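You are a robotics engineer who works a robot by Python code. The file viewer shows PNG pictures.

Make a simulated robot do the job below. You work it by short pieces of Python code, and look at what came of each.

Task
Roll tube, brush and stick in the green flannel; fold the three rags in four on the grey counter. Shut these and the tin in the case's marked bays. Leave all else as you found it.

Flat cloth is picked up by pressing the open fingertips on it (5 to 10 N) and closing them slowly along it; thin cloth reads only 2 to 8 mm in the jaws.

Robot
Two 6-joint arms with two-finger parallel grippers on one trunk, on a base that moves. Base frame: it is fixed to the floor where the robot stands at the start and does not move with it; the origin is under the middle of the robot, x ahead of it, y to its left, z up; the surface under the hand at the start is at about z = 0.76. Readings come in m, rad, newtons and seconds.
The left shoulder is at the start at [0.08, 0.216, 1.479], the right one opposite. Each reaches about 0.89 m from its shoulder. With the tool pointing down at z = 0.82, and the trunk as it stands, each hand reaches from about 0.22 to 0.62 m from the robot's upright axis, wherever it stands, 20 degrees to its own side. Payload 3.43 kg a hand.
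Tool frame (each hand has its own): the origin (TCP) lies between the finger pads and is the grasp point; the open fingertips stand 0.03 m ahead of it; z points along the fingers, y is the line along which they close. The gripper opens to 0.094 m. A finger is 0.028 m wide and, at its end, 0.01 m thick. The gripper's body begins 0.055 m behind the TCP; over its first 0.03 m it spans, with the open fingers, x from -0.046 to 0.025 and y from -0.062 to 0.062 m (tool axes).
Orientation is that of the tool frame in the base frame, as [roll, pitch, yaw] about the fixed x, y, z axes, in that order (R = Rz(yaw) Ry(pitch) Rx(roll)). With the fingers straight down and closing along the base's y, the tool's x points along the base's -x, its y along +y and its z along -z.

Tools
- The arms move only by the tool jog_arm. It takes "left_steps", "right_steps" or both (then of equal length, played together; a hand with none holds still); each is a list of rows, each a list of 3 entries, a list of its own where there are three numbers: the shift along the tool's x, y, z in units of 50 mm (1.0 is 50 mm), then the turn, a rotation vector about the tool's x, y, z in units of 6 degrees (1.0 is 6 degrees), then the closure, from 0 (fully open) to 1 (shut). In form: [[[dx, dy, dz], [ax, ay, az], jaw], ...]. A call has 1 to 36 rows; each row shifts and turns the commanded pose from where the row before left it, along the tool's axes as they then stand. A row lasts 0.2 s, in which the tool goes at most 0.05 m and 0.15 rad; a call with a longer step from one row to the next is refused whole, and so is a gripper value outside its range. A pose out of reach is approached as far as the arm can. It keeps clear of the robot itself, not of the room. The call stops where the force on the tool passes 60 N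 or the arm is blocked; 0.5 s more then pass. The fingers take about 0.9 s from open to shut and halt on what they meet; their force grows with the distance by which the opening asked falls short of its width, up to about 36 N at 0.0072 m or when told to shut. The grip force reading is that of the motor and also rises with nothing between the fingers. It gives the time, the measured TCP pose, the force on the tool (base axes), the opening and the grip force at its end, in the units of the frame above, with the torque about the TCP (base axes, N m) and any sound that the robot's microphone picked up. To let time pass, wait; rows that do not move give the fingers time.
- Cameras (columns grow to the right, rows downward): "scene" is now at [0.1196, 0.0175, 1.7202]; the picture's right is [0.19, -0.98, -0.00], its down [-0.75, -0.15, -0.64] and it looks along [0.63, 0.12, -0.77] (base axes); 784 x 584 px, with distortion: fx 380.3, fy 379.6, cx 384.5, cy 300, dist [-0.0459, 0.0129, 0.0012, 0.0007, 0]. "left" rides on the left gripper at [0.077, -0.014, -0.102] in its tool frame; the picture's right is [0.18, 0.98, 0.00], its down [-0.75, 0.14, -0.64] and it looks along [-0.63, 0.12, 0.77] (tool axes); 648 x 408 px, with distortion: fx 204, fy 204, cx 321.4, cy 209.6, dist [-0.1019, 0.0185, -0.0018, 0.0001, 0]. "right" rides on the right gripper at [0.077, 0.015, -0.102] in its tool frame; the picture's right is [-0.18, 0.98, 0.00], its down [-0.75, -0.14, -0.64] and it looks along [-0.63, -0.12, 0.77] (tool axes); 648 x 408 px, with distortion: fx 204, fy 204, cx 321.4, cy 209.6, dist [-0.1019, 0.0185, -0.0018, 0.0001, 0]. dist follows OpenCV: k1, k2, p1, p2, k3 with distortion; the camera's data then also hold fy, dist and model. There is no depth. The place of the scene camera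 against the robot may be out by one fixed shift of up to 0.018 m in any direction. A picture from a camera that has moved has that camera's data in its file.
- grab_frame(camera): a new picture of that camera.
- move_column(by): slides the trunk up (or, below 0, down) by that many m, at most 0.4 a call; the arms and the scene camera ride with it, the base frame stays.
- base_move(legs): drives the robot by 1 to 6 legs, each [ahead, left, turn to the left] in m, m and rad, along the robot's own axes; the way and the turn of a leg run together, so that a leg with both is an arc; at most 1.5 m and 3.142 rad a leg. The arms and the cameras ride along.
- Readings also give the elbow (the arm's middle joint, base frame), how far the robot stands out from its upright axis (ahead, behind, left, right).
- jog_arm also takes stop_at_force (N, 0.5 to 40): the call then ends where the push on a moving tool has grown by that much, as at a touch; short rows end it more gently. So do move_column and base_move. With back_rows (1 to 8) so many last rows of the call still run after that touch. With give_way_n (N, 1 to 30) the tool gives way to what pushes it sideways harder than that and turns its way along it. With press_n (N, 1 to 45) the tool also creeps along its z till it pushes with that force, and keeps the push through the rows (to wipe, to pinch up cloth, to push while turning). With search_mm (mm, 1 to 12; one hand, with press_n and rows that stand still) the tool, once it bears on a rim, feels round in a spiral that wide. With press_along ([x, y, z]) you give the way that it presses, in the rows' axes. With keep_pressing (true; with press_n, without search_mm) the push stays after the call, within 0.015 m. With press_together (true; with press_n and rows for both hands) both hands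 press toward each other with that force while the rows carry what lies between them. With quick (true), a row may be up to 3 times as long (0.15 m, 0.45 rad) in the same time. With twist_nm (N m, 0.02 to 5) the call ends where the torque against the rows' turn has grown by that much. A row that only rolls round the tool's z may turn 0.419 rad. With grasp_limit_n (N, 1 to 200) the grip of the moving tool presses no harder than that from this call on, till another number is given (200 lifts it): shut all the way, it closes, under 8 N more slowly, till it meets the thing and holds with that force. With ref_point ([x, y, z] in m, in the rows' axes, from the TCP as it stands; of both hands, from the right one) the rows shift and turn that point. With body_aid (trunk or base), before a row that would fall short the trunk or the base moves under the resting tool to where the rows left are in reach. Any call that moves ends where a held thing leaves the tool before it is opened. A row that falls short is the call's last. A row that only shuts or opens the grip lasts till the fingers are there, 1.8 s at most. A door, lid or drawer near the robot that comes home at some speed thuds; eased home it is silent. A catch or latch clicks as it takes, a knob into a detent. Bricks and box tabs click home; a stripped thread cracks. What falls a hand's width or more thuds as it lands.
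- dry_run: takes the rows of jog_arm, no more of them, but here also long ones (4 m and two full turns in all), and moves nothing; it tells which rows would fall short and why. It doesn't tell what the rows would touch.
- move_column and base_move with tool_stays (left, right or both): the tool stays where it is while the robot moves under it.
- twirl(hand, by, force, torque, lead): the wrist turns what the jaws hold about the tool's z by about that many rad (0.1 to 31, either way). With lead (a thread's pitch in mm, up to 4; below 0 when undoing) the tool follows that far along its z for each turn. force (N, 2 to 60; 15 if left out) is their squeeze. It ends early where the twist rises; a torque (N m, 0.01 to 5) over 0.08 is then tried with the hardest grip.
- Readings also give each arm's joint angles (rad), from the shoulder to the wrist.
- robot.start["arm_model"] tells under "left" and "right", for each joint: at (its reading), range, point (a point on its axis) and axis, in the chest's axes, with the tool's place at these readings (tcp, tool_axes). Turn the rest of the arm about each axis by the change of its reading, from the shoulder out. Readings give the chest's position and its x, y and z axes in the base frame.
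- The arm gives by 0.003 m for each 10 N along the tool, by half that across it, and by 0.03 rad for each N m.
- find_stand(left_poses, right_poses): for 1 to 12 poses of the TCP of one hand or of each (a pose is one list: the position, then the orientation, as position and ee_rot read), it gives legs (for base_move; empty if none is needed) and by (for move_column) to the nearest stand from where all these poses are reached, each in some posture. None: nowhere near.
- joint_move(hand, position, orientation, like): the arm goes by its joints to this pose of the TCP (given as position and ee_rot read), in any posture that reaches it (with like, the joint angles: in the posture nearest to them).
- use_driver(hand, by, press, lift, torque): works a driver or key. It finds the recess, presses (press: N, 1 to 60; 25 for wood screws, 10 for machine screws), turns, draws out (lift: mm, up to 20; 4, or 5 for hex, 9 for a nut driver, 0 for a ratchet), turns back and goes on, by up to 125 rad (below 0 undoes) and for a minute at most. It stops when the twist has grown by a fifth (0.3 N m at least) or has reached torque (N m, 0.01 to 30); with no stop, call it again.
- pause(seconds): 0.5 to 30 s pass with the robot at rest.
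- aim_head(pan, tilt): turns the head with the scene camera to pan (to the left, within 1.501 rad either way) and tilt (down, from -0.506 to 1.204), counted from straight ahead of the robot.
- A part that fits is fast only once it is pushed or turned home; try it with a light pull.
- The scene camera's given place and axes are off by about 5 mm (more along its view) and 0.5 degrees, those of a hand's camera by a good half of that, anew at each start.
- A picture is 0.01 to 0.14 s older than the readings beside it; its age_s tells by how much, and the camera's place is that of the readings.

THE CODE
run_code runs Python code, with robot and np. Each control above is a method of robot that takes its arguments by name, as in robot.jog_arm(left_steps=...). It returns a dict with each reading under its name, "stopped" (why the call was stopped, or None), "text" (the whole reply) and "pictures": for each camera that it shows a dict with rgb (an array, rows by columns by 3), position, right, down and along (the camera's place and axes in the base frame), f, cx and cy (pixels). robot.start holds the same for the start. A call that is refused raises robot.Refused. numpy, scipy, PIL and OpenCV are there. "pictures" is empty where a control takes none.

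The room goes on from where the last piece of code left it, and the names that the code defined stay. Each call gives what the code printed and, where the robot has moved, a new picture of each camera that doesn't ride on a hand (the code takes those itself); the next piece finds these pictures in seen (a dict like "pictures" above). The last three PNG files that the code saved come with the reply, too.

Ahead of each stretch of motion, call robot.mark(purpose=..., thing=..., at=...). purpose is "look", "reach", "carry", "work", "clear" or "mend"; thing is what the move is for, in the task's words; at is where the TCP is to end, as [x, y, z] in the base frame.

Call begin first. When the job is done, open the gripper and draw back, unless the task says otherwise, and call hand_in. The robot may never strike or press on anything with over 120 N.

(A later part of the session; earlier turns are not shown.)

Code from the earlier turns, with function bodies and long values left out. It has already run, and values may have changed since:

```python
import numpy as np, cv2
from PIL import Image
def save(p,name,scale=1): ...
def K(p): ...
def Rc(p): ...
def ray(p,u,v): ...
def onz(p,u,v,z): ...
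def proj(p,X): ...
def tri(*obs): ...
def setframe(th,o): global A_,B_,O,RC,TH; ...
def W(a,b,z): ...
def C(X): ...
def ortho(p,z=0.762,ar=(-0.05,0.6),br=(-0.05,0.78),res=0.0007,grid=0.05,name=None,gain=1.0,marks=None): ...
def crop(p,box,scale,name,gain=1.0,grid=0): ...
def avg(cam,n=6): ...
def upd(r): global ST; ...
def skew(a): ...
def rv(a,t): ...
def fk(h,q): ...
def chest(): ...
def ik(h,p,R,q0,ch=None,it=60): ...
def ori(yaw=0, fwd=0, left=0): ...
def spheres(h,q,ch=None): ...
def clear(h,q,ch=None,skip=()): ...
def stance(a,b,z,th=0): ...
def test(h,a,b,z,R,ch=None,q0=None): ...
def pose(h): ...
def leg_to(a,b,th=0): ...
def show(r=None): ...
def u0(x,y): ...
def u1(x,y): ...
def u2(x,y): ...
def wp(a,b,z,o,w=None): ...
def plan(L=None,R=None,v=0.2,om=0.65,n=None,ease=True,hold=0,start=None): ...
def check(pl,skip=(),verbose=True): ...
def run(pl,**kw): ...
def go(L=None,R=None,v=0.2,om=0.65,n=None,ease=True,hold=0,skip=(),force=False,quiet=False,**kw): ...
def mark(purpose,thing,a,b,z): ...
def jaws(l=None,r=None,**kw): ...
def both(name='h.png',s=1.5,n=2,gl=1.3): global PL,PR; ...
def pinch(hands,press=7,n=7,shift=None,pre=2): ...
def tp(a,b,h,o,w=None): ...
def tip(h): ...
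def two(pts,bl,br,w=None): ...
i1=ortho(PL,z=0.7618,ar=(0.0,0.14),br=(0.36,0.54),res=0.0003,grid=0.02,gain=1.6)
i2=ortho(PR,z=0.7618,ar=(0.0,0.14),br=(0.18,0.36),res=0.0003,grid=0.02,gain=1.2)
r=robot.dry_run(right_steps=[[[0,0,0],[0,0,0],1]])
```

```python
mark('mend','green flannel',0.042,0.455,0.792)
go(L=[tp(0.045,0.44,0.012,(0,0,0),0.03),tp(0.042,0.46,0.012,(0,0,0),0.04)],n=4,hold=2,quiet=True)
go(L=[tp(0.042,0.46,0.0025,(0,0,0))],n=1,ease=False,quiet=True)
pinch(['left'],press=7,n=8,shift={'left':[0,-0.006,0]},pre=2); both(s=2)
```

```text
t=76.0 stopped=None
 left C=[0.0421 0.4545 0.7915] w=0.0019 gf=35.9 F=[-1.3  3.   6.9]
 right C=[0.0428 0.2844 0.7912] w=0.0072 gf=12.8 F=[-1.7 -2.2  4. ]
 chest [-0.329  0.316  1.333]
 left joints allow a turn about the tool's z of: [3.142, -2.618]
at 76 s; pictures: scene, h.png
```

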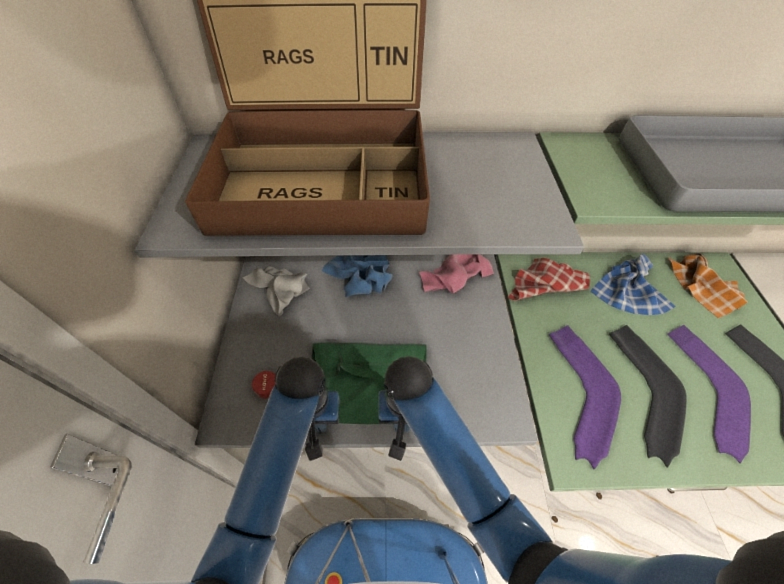

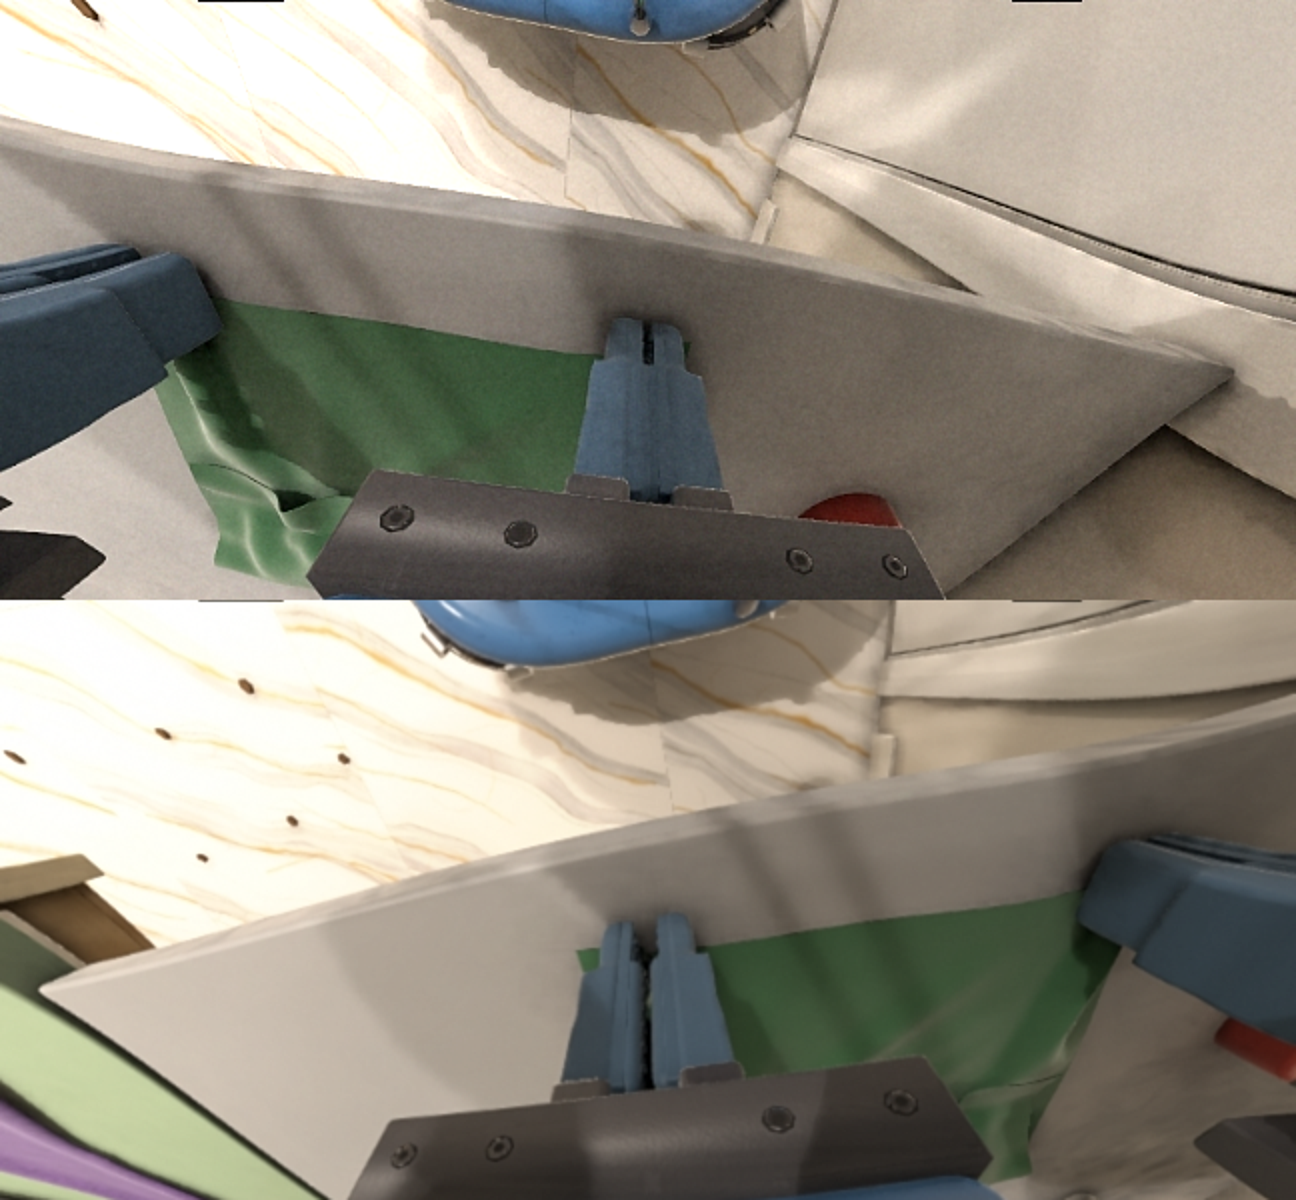

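```python
mark('work','green flannel',0.26,0.283,0.80)
jaws(r=0.0,grasp_limit_n=200); show()
def twob(pts,bl,br,w=None,y=0):
    return dict(L=[tp(a,bl,h,(-y,t,0),w) for a,h,t in pts],R=[tp(a,br,h,(y,t,0),w) for a,h,t in pts])
go(**twob([(0.05,0.035,5),(0.085,0.085,14),(0.14,0.112,22)],0.452,0.283),v=0.1)
both(s=2);q=avg('scene',3);crop(q,(290,320,450,435),8,'c1.png',1.6,10)
```

```text
t=76.3 stopped=None
 left C=[0.0421 0.4545 0.7915] w=0.0019 gf=36.5 F=[-1.2  3.1  6.9]
 right C=[0.0428 0.2844 0.7912] w=0.0072 gf=13.0 F=[-1.7 -2.2  3.9]
 chest [-0.329  0.316  1.333]
 right joints allow a turn about the tool's z of: [2.443, -3.491]
left rows 9 ikerr 0.0001@9 clear (0.063, 'upper-handle', 2) dq 0.07 qend [-0.26 -0.06  2.13 -0.1  -1.7   0.23]
right rows 9 ikerr 0.0001@9 clear (0.084, 'body-counter', 0) dq 0.07 qend [-0.54  0.05  2.02 -0.2  -1.73  0.48]
arm-arm (0.037, 'body', 'body', 2)
t=78.6 stopped=None
 left C=[0.1296 0.452  0.8978] w=0.0019 gf=35.6 F=[-2.9  0.1  0.5]
 right C=[0.1295 0.2827 0.8976] w=0.0071 gf=12.5 F=[ 0.4 -1.5 -2.9]
 chest [-0.327  0.316  1.333]
 left joints allow a turn about the tool's z of: [3.142, -2.793]
 right joints allow a turn about the tool's z of: [2.443, -3.491]
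at 79 s; pictures: scene, h.png, c1.png
```

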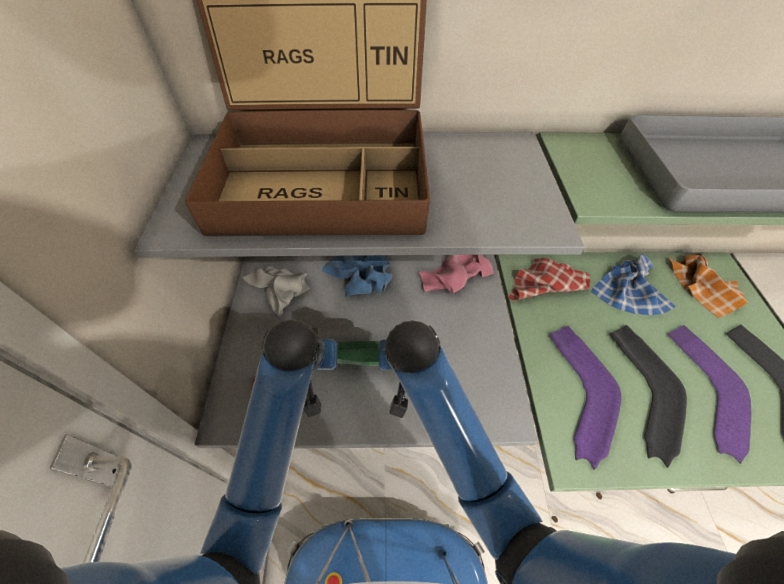

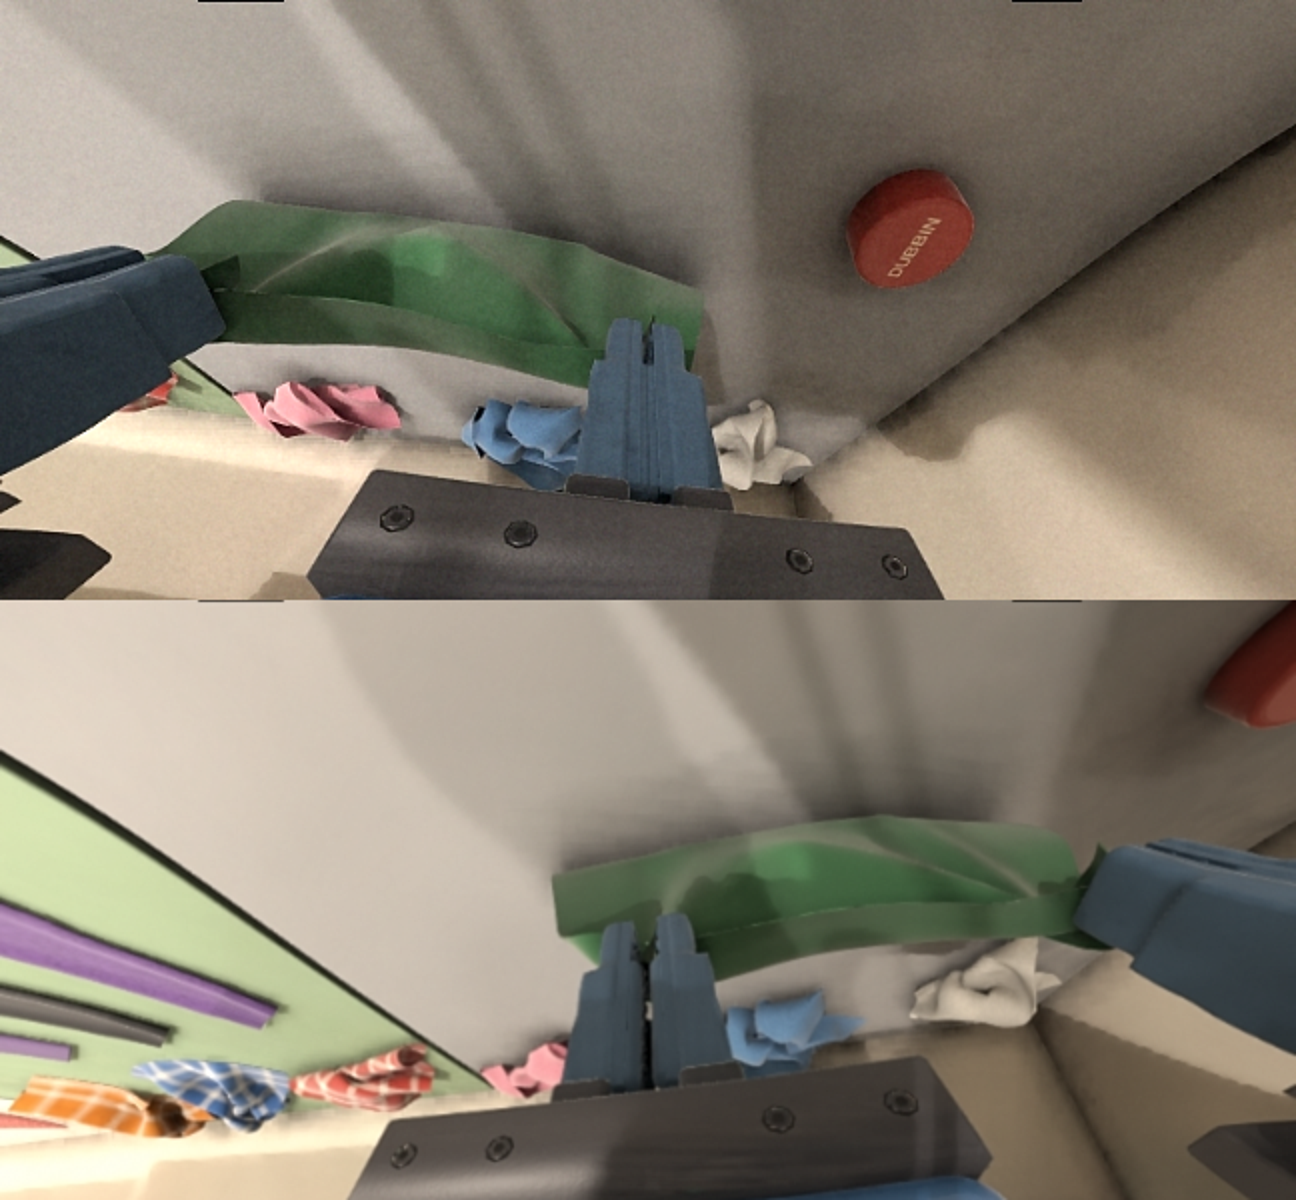

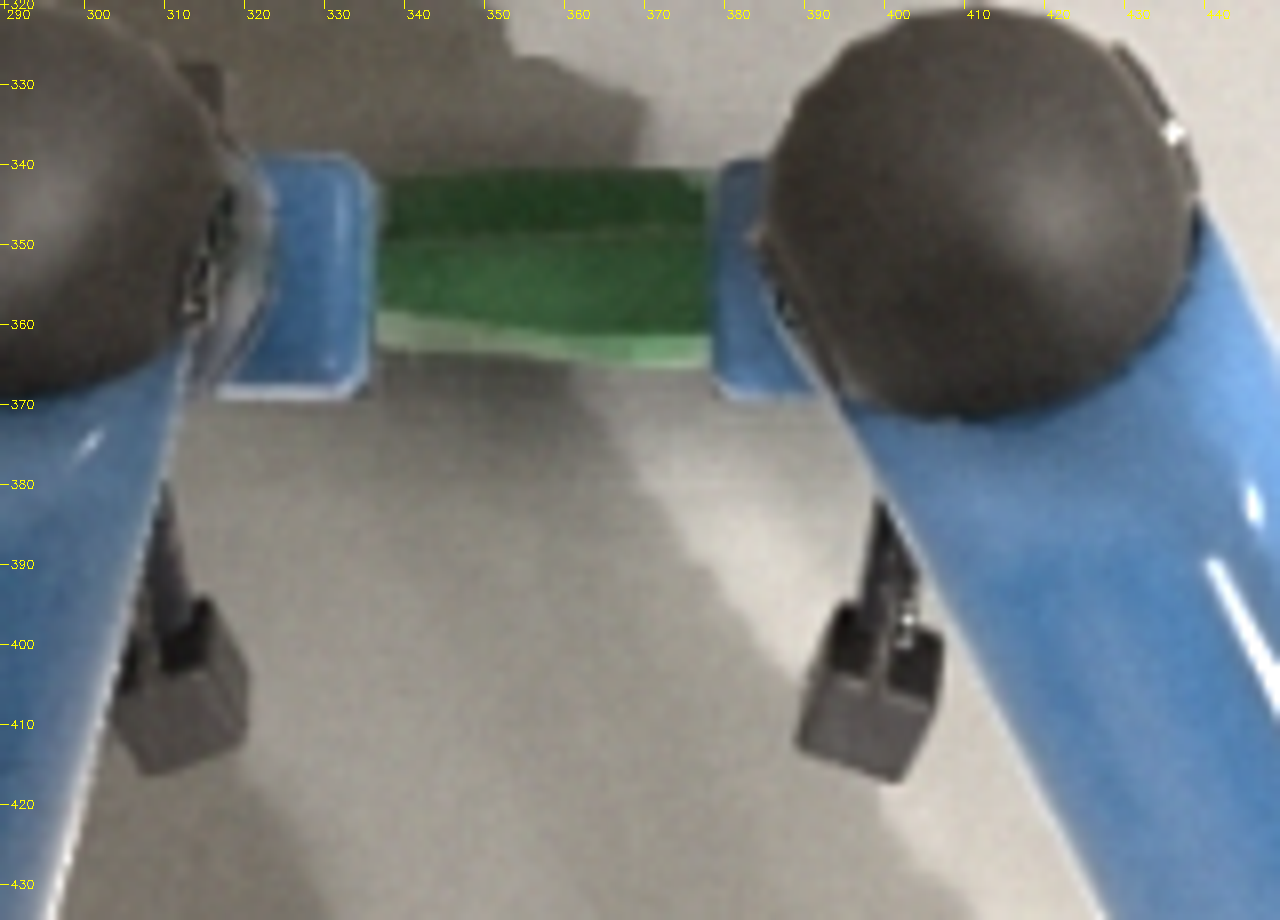

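```python
go(**twob([(0.185,0.098,22),(0.222,0.066,12),(0.246,0.046,0),(0.256,0.036,-10)],0.452,0.283),v=0.09,om=0.5)
both(s=2);q=avg('scene',3);crop(q,(290,300,450,415),8,'c1.png',1.6,10)
```

```text
left rows 11 ikerr 0.0000@9 clear (0.009, 'fore-shelf', 7) dq 0.17 qend [-0.15  0.59  1.02  0.03 -1.78  0.15]
right rows 11 ikerr 0.0000@9 clear (0.009, 'fore-shelf', 7) dq 0.18 qend [-0.32  0.68  0.85  0.06 -1.7   0.33]
arm-arm (0.037, 'body', 'body', 0)
t=81.9 stopped=None
 left C=[0.2614 0.4521 0.8268] w=0.0019 gf=36.1 F=[-1.5  0.1  1.3]
 right C=[0.2608 0.2838 0.8258] w=0.0071 gf=12.3 F=[-1.2 -0.4 -1.1]
 chest [-0.327  0.317  1.333]
 left joints allow a turn about the tool's z of: [3.142, -2.793]
 right joints allow a turn about the tool's z of: [2.618, -3.316]
at 82 s; pictures: scene, h.png, c1.png
```

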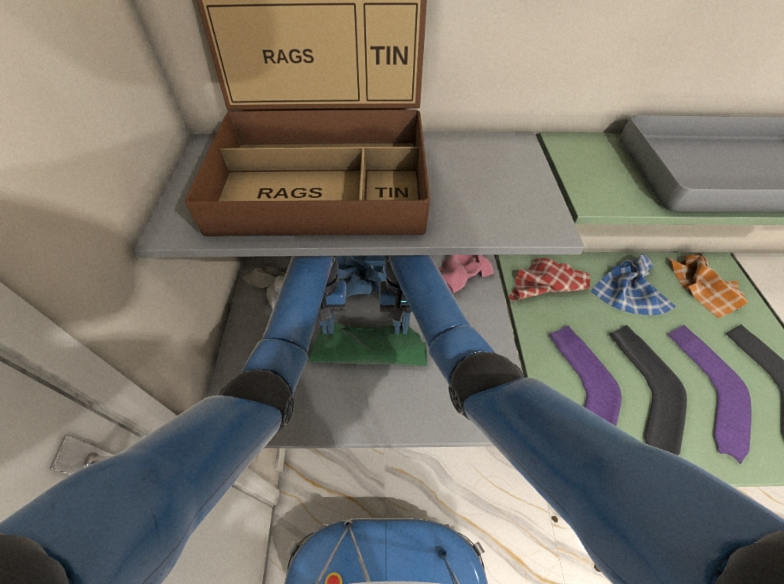

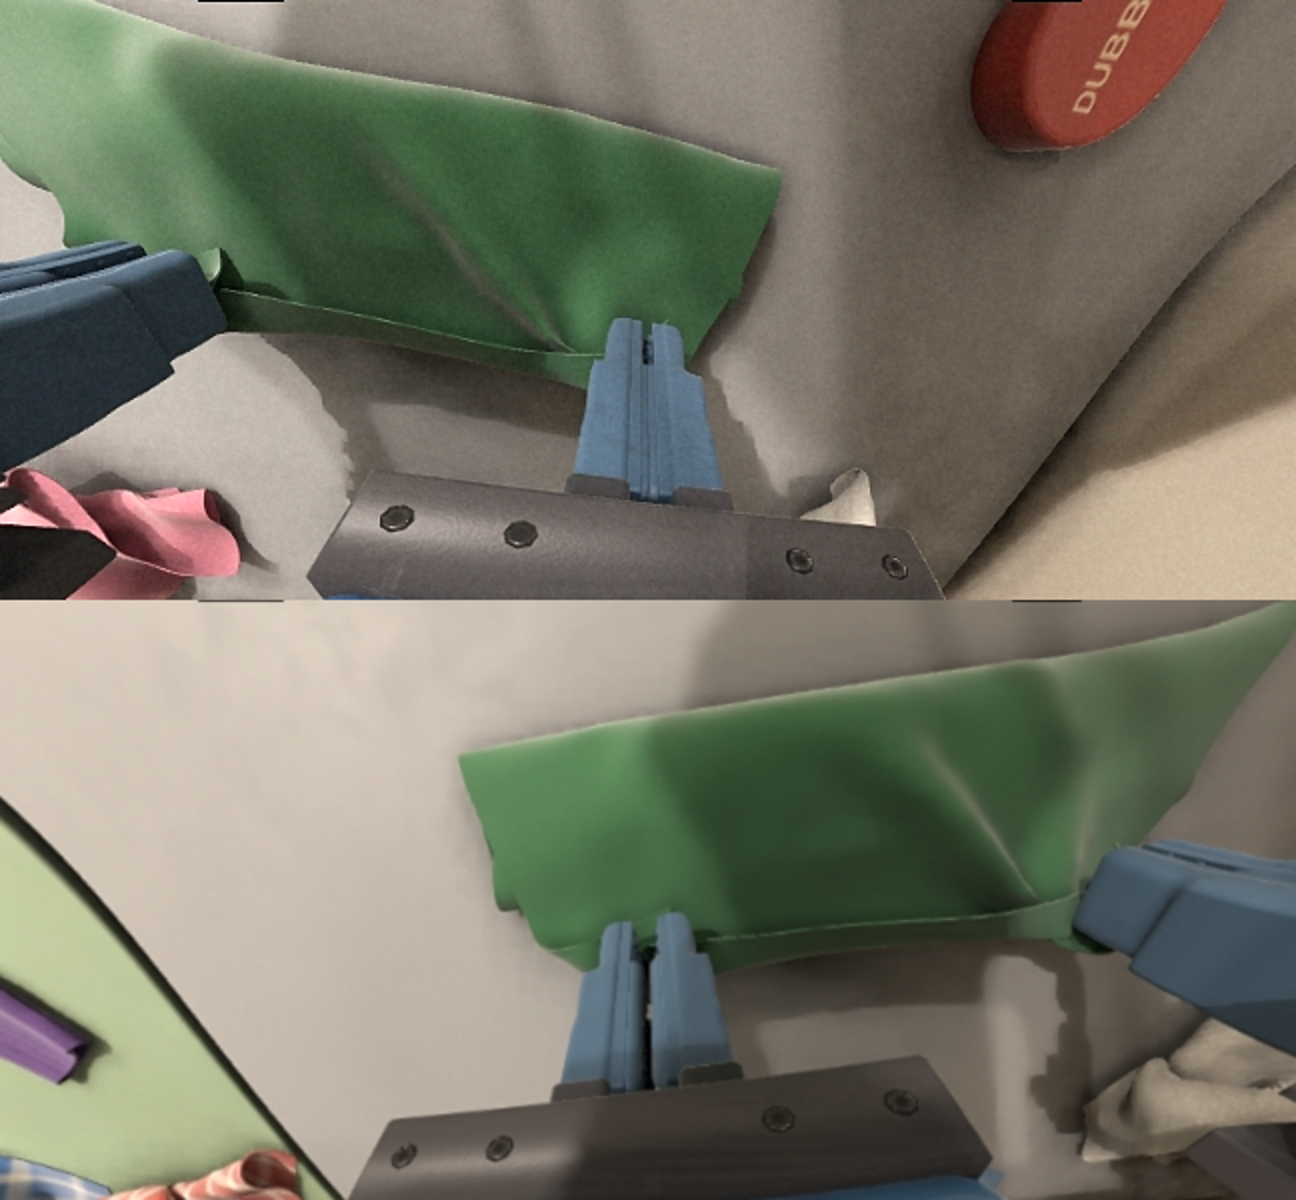

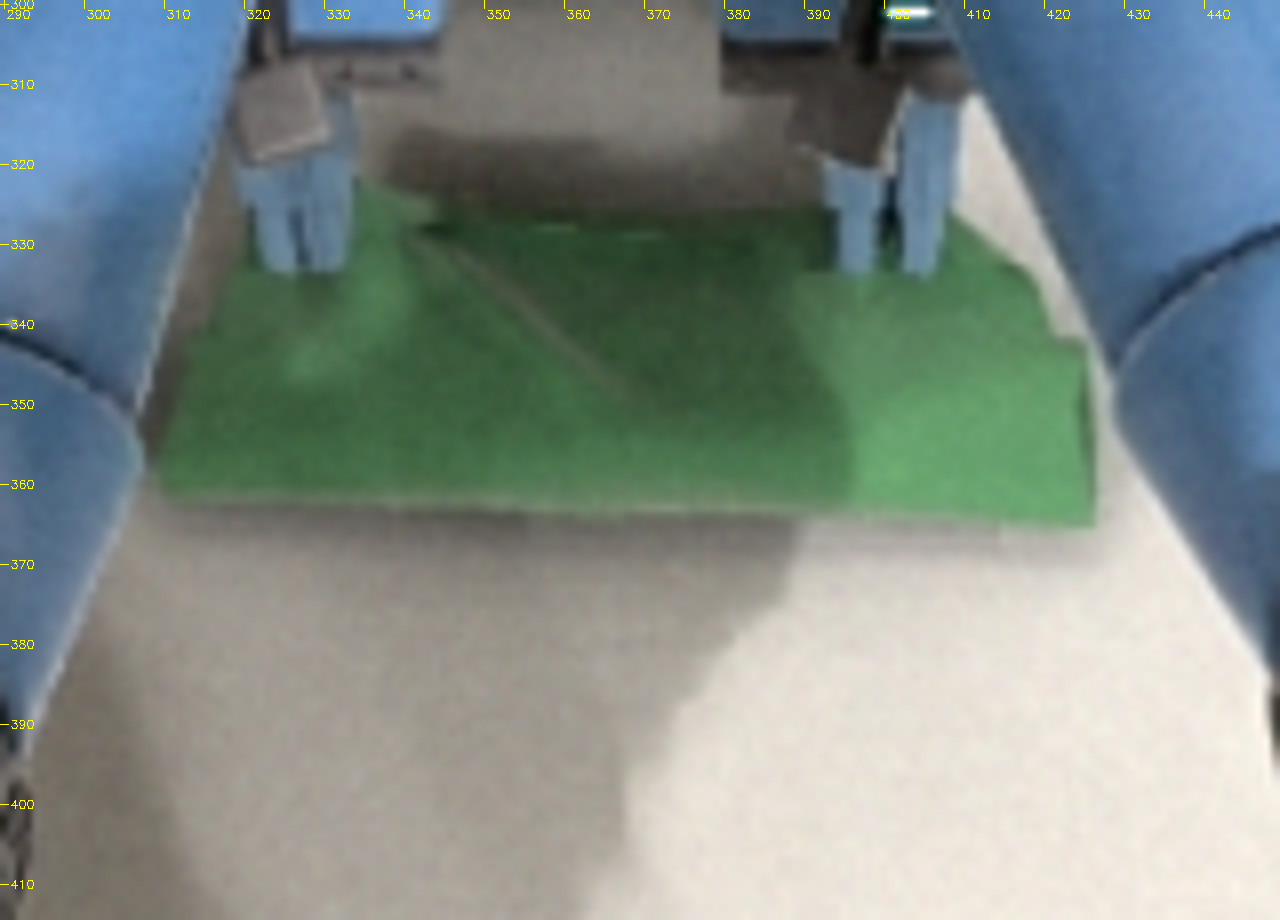

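```python
go(L=[tp(0.266,0.452,0.024,(0,-11,0))],R=[tp(0.270,0.283,0.024,(0,-11,0))],n=2,ease=False,quiet=True)
mark('clear','green flannel',0.29,0.28,0.82)
jaws(l=0.022,r=0.022)
go(L=[tp(0.283,0.455,0.023,(0,-5,0)),tp(0.295,0.46,0.034,(0,0,0))],R=[tp(0.285,0.28,0.023,(0,-5,0)),tp(0.297,0.275,0.034,(0,2,0))],v=0.08)
both(s=2);q=avg('scene',3);crop(q,(290,300,450,415),8,'c1.png',1.6,10)
```

```text
left rows 3 ikerr 0.0000@3 clear (0.025, 'fore-shelf', 0) dq 0.08 qend [-0.13  0.58  1.04 -0.   -1.62  0.13]
right rows 3 ikerr 0.0000@3 clear (0.009, 'fore-shelf', 0) dq 0.13 qend [-0.31  0.64  0.94 -0.01 -1.54  0.31]
arm-arm (0.037, 'body', 'body', 0)
t=84.5 stopped=None
 left C=[0.2946 0.4593 0.8248] w=0.0219 gf=0.1 F=[-0.3  0.8 -0.9]
 right C=[0.2957 0.2747 0.8251] w=0.0221 gf=0.1 F=[-1.6  0.1 -2.9]
 chest [-0.328  0.316  1.333]
 left joints allow a turn about the tool's z of: [3.142, -2.793]
 right joints allow a turn about the tool's z of: [2.618, -3.316]
at 84 s; pictures: scene, h.png, c1.png
```

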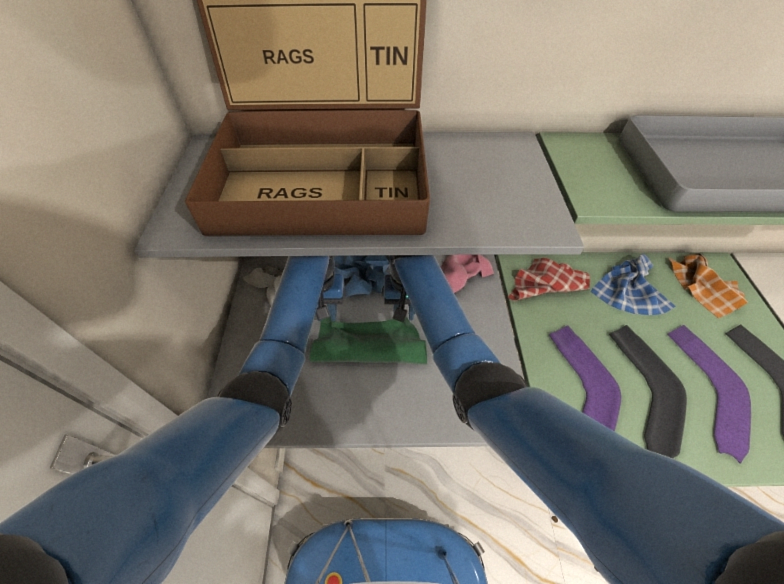

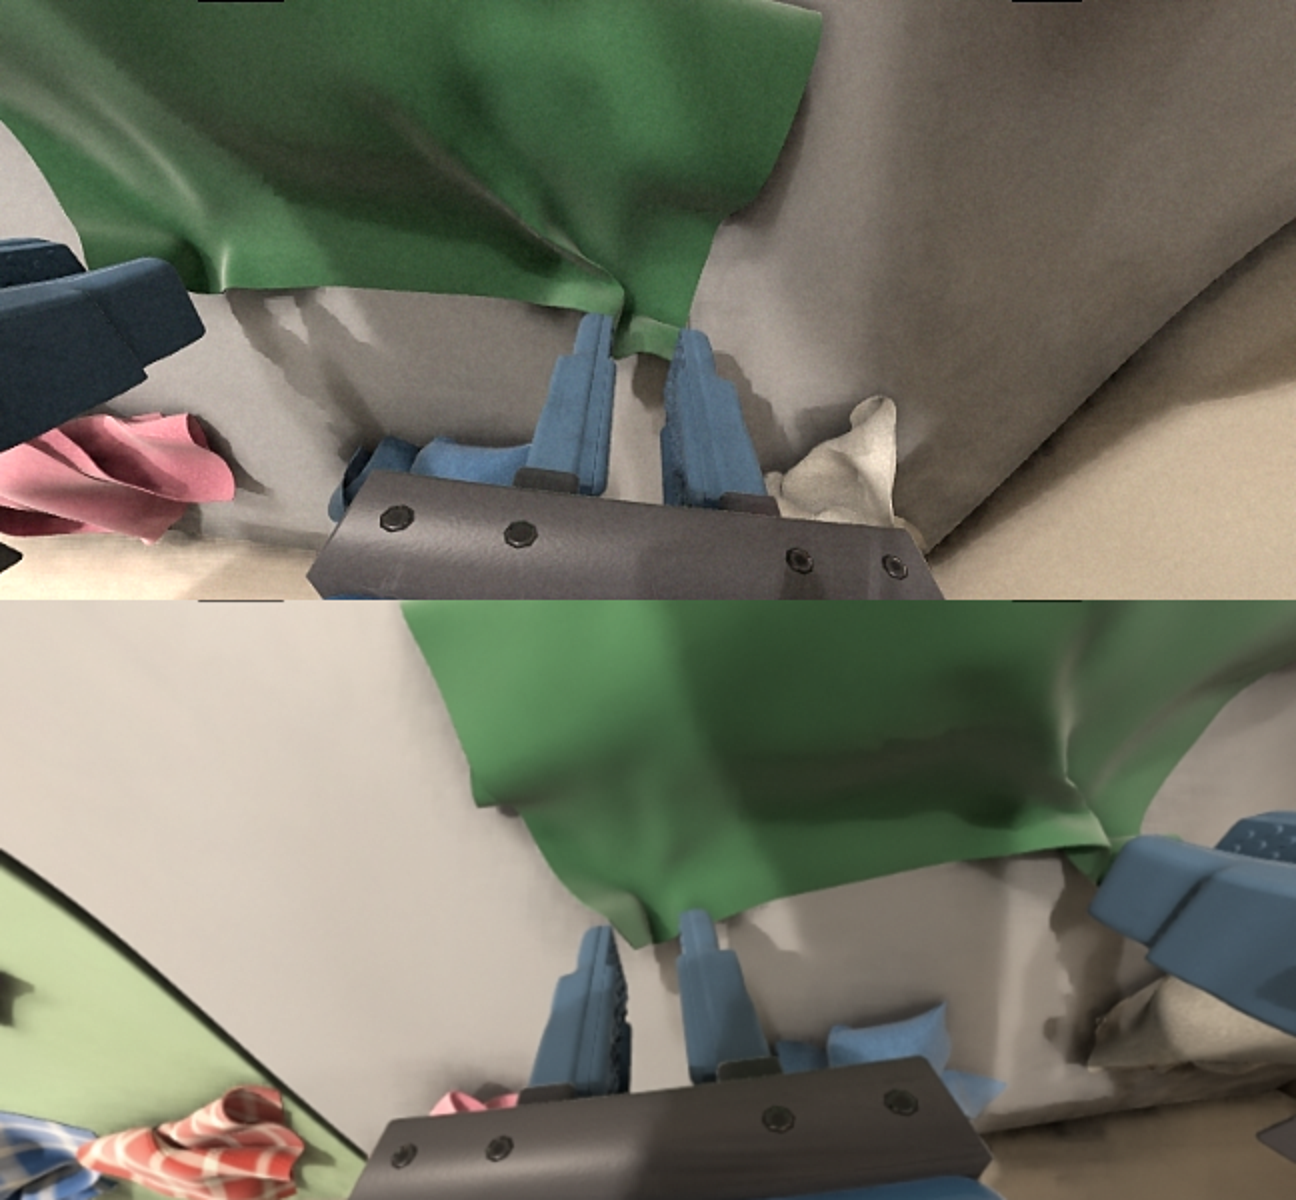

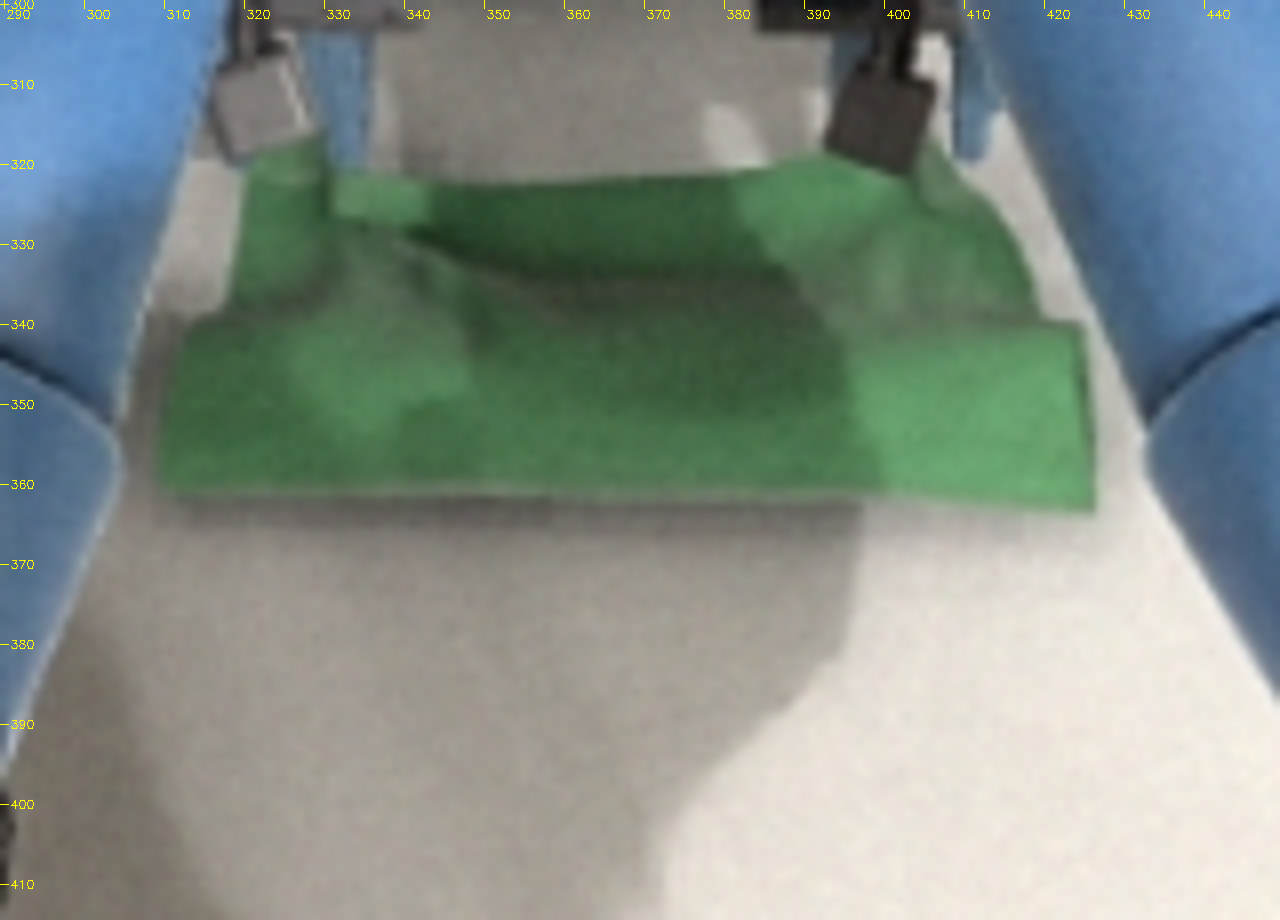

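```python
mark('reach','roll and tin',0.212,0.358,0.83)
go(L=[tp(0.255,0.50,0.047,(-30,6,0),0.04),tp(0.18,0.565,0.05,(-65,6,0),0.07),tp(0.128,0.585,0.044,(-90,3,0),0.075)],
   R=[tp(0.27,0.30,0.048,(30,8,0),0.04),tp(0.235,0.34,0.05,(65,8,0),0.075),tp(0.214,0.358,0.044,(90,4,0),0.085)],v=0.15,om=0.72)
both(s=2);q=avg('scene',3);crop(q,(290,300,450,415),8,'c1.png',1.6,10)
i1=ortho(PL,z=0.789,ar=(0.06,0.34),br=(0.5,0.68),res=0.0004,grid=0.02,gain=1.6);i2=ortho(PR,z=0.778,ar=(0.06,0.34),br=(0.2,0.5),res=0.0004,grid=0.02,gain=1.2)
Image.fromarray(np.hstack([i1,i2])).save('o1.png')
```

```text
left rows 13 ikerr 0.0001@13 clear (0.017, 'fore-shelf', 6) dq 0.17 qend [ 0.14  0.05  1.84  0.01 -1.84 -1.71]
right rows 13 ikerr 0.0000@13 clear (0.017, 'fore-shelf', 7) dq 0.12 qend [-0.52  0.46  1.27 -0.03 -1.67 -1.05]
arm-arm (0.047, 'body', 'body', 2)
t=87.6 stopped=None
 left C=[0.1267 0.5855 0.8332] w=0.0759 gf=0.1 F=[0.1 0.8 0.2]
 right C=[0.2121 0.3583 0.8337] w=0.0842 gf=0.1 F=[-1.3 -0.5 -0.7]
 chest [-0.327  0.317  1.333]
 left joints allow a turn about the tool's z of: [1.222, -4.712]
 right joints allow a turn about the tool's z of: [4.014, -1.92]
at 88 s; pictures: scene, h.png, c1.png, o1.png
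```

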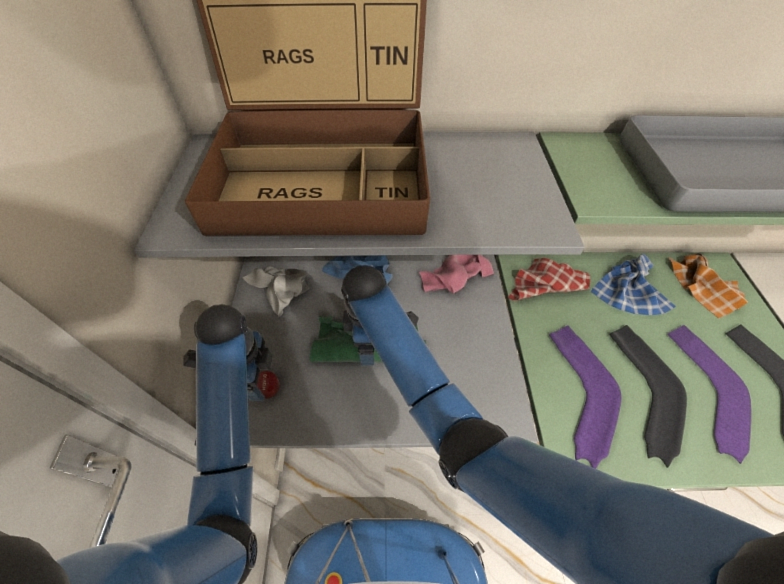

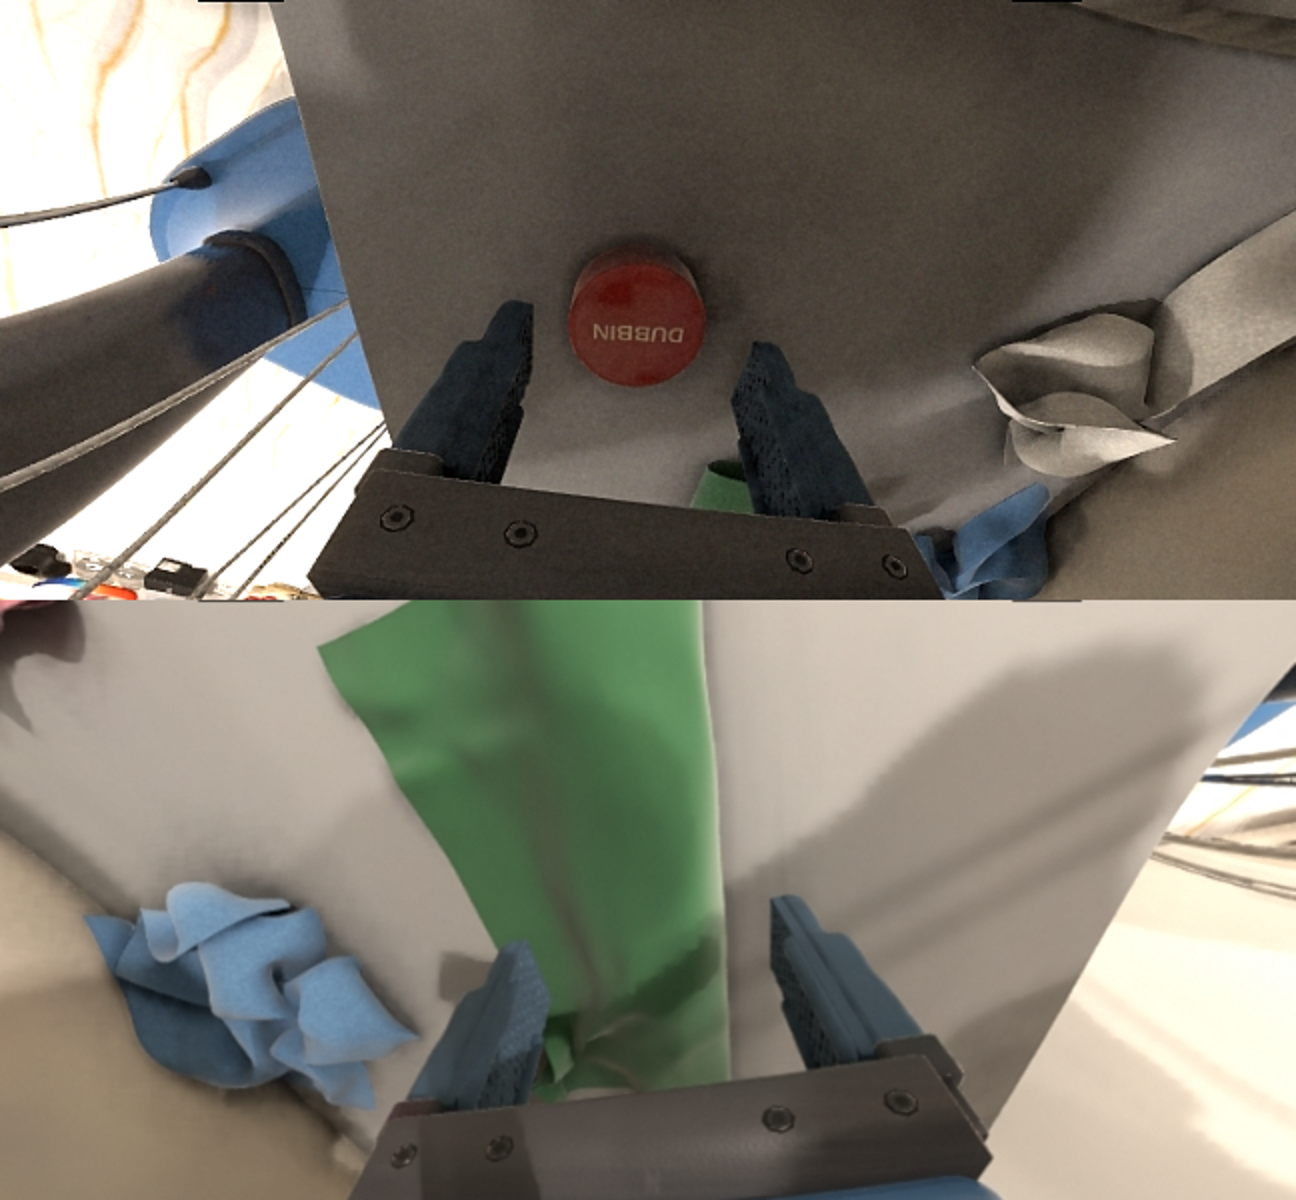

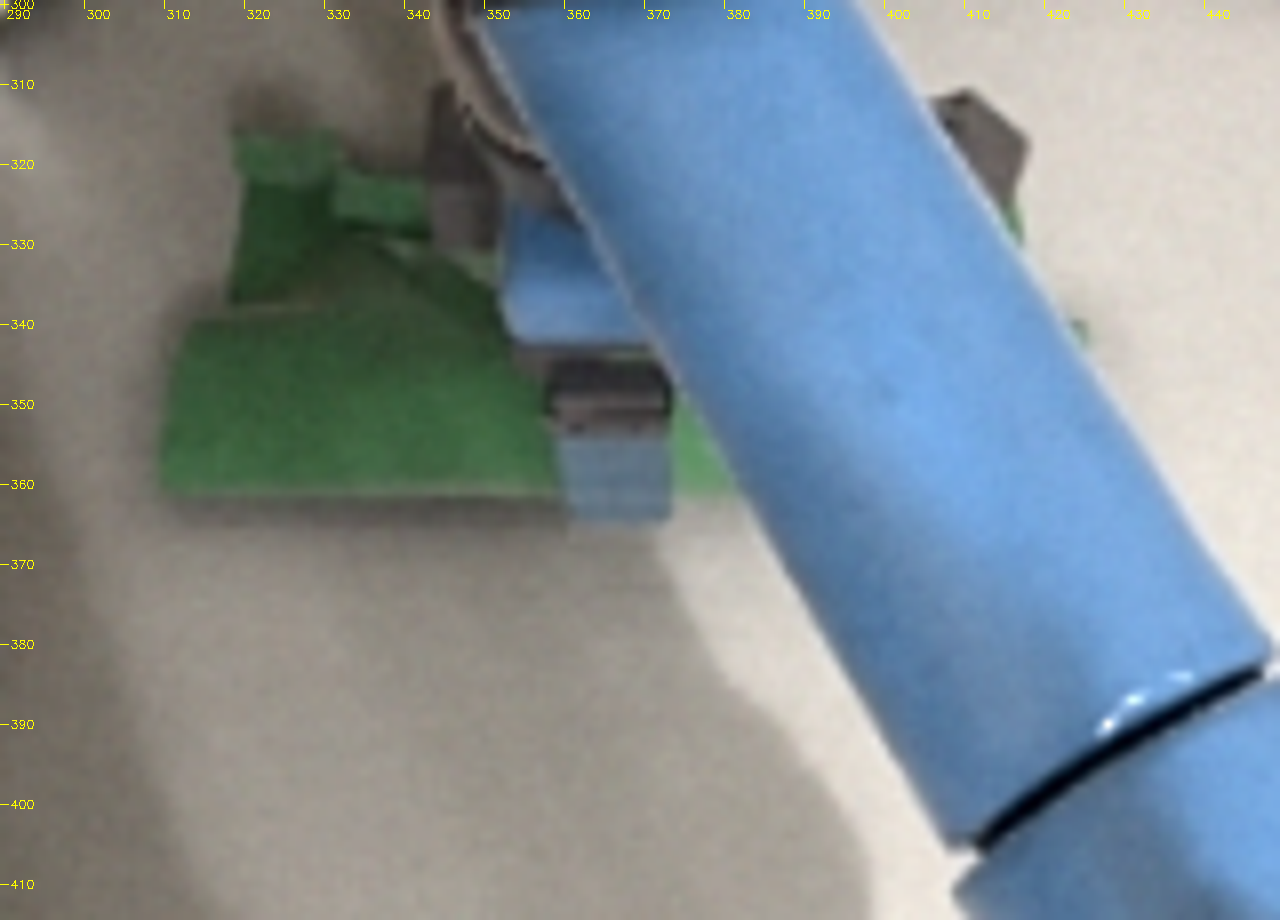

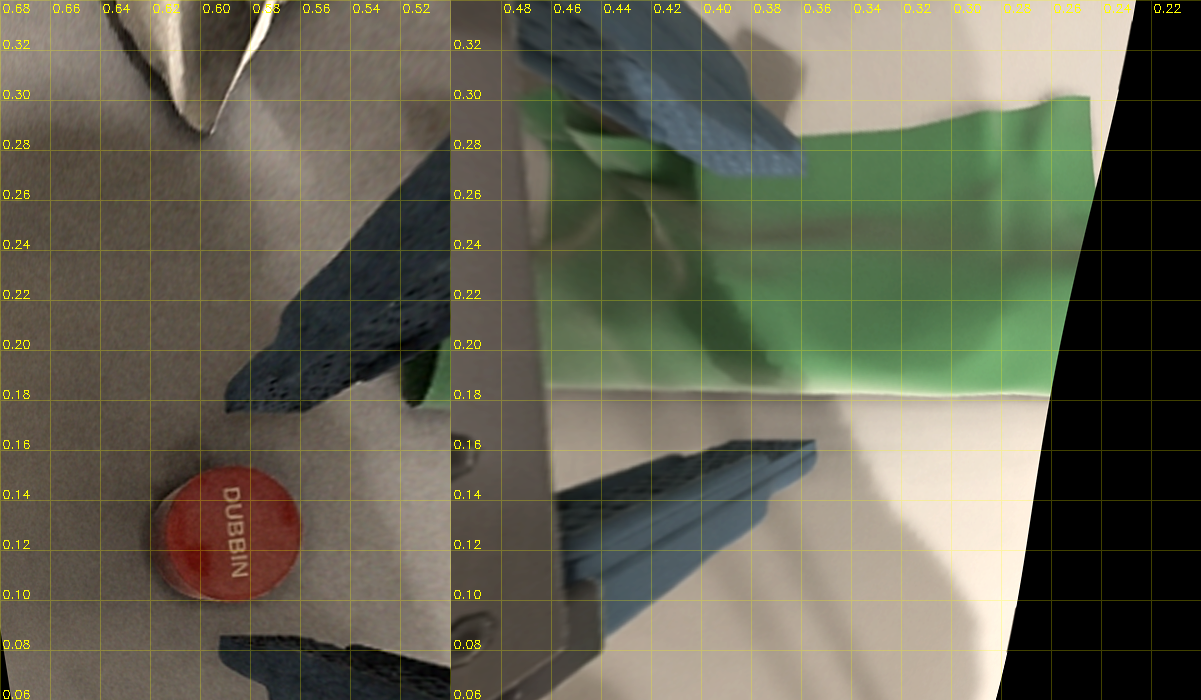

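```python
mark('reach','roll and tin',0.216,0.358,0.795)
go(L=[tp(0.127,0.587,0.008,(-90,3,0),0.073)],R=[tp(0.216,0.358,0.0045,(90,1,0),0.084)],v=0.07,quiet=True)
jaws(l=0,r=0,grasp_limit_n=16); show()
both(s=2)
```

```text
t=91.4 stopped=None
 left C=[0.1253 0.5871 0.7988] w=0.0542 gf=12.9 F=[0.2 0.  1.7]
 right C=[0.2153 0.3582 0.7946] w=0.0479 gf=14.3 F=[ 0.2 -0.5 -1.9]
 chest [-0.327  0.316  1.333]
 left joints allow a turn about the tool's z of: [1.222, -4.712]
 right joints allow a turn about the tool's z of: [4.014, -1.92]
at 92 s; pictures: scene, h.png
```

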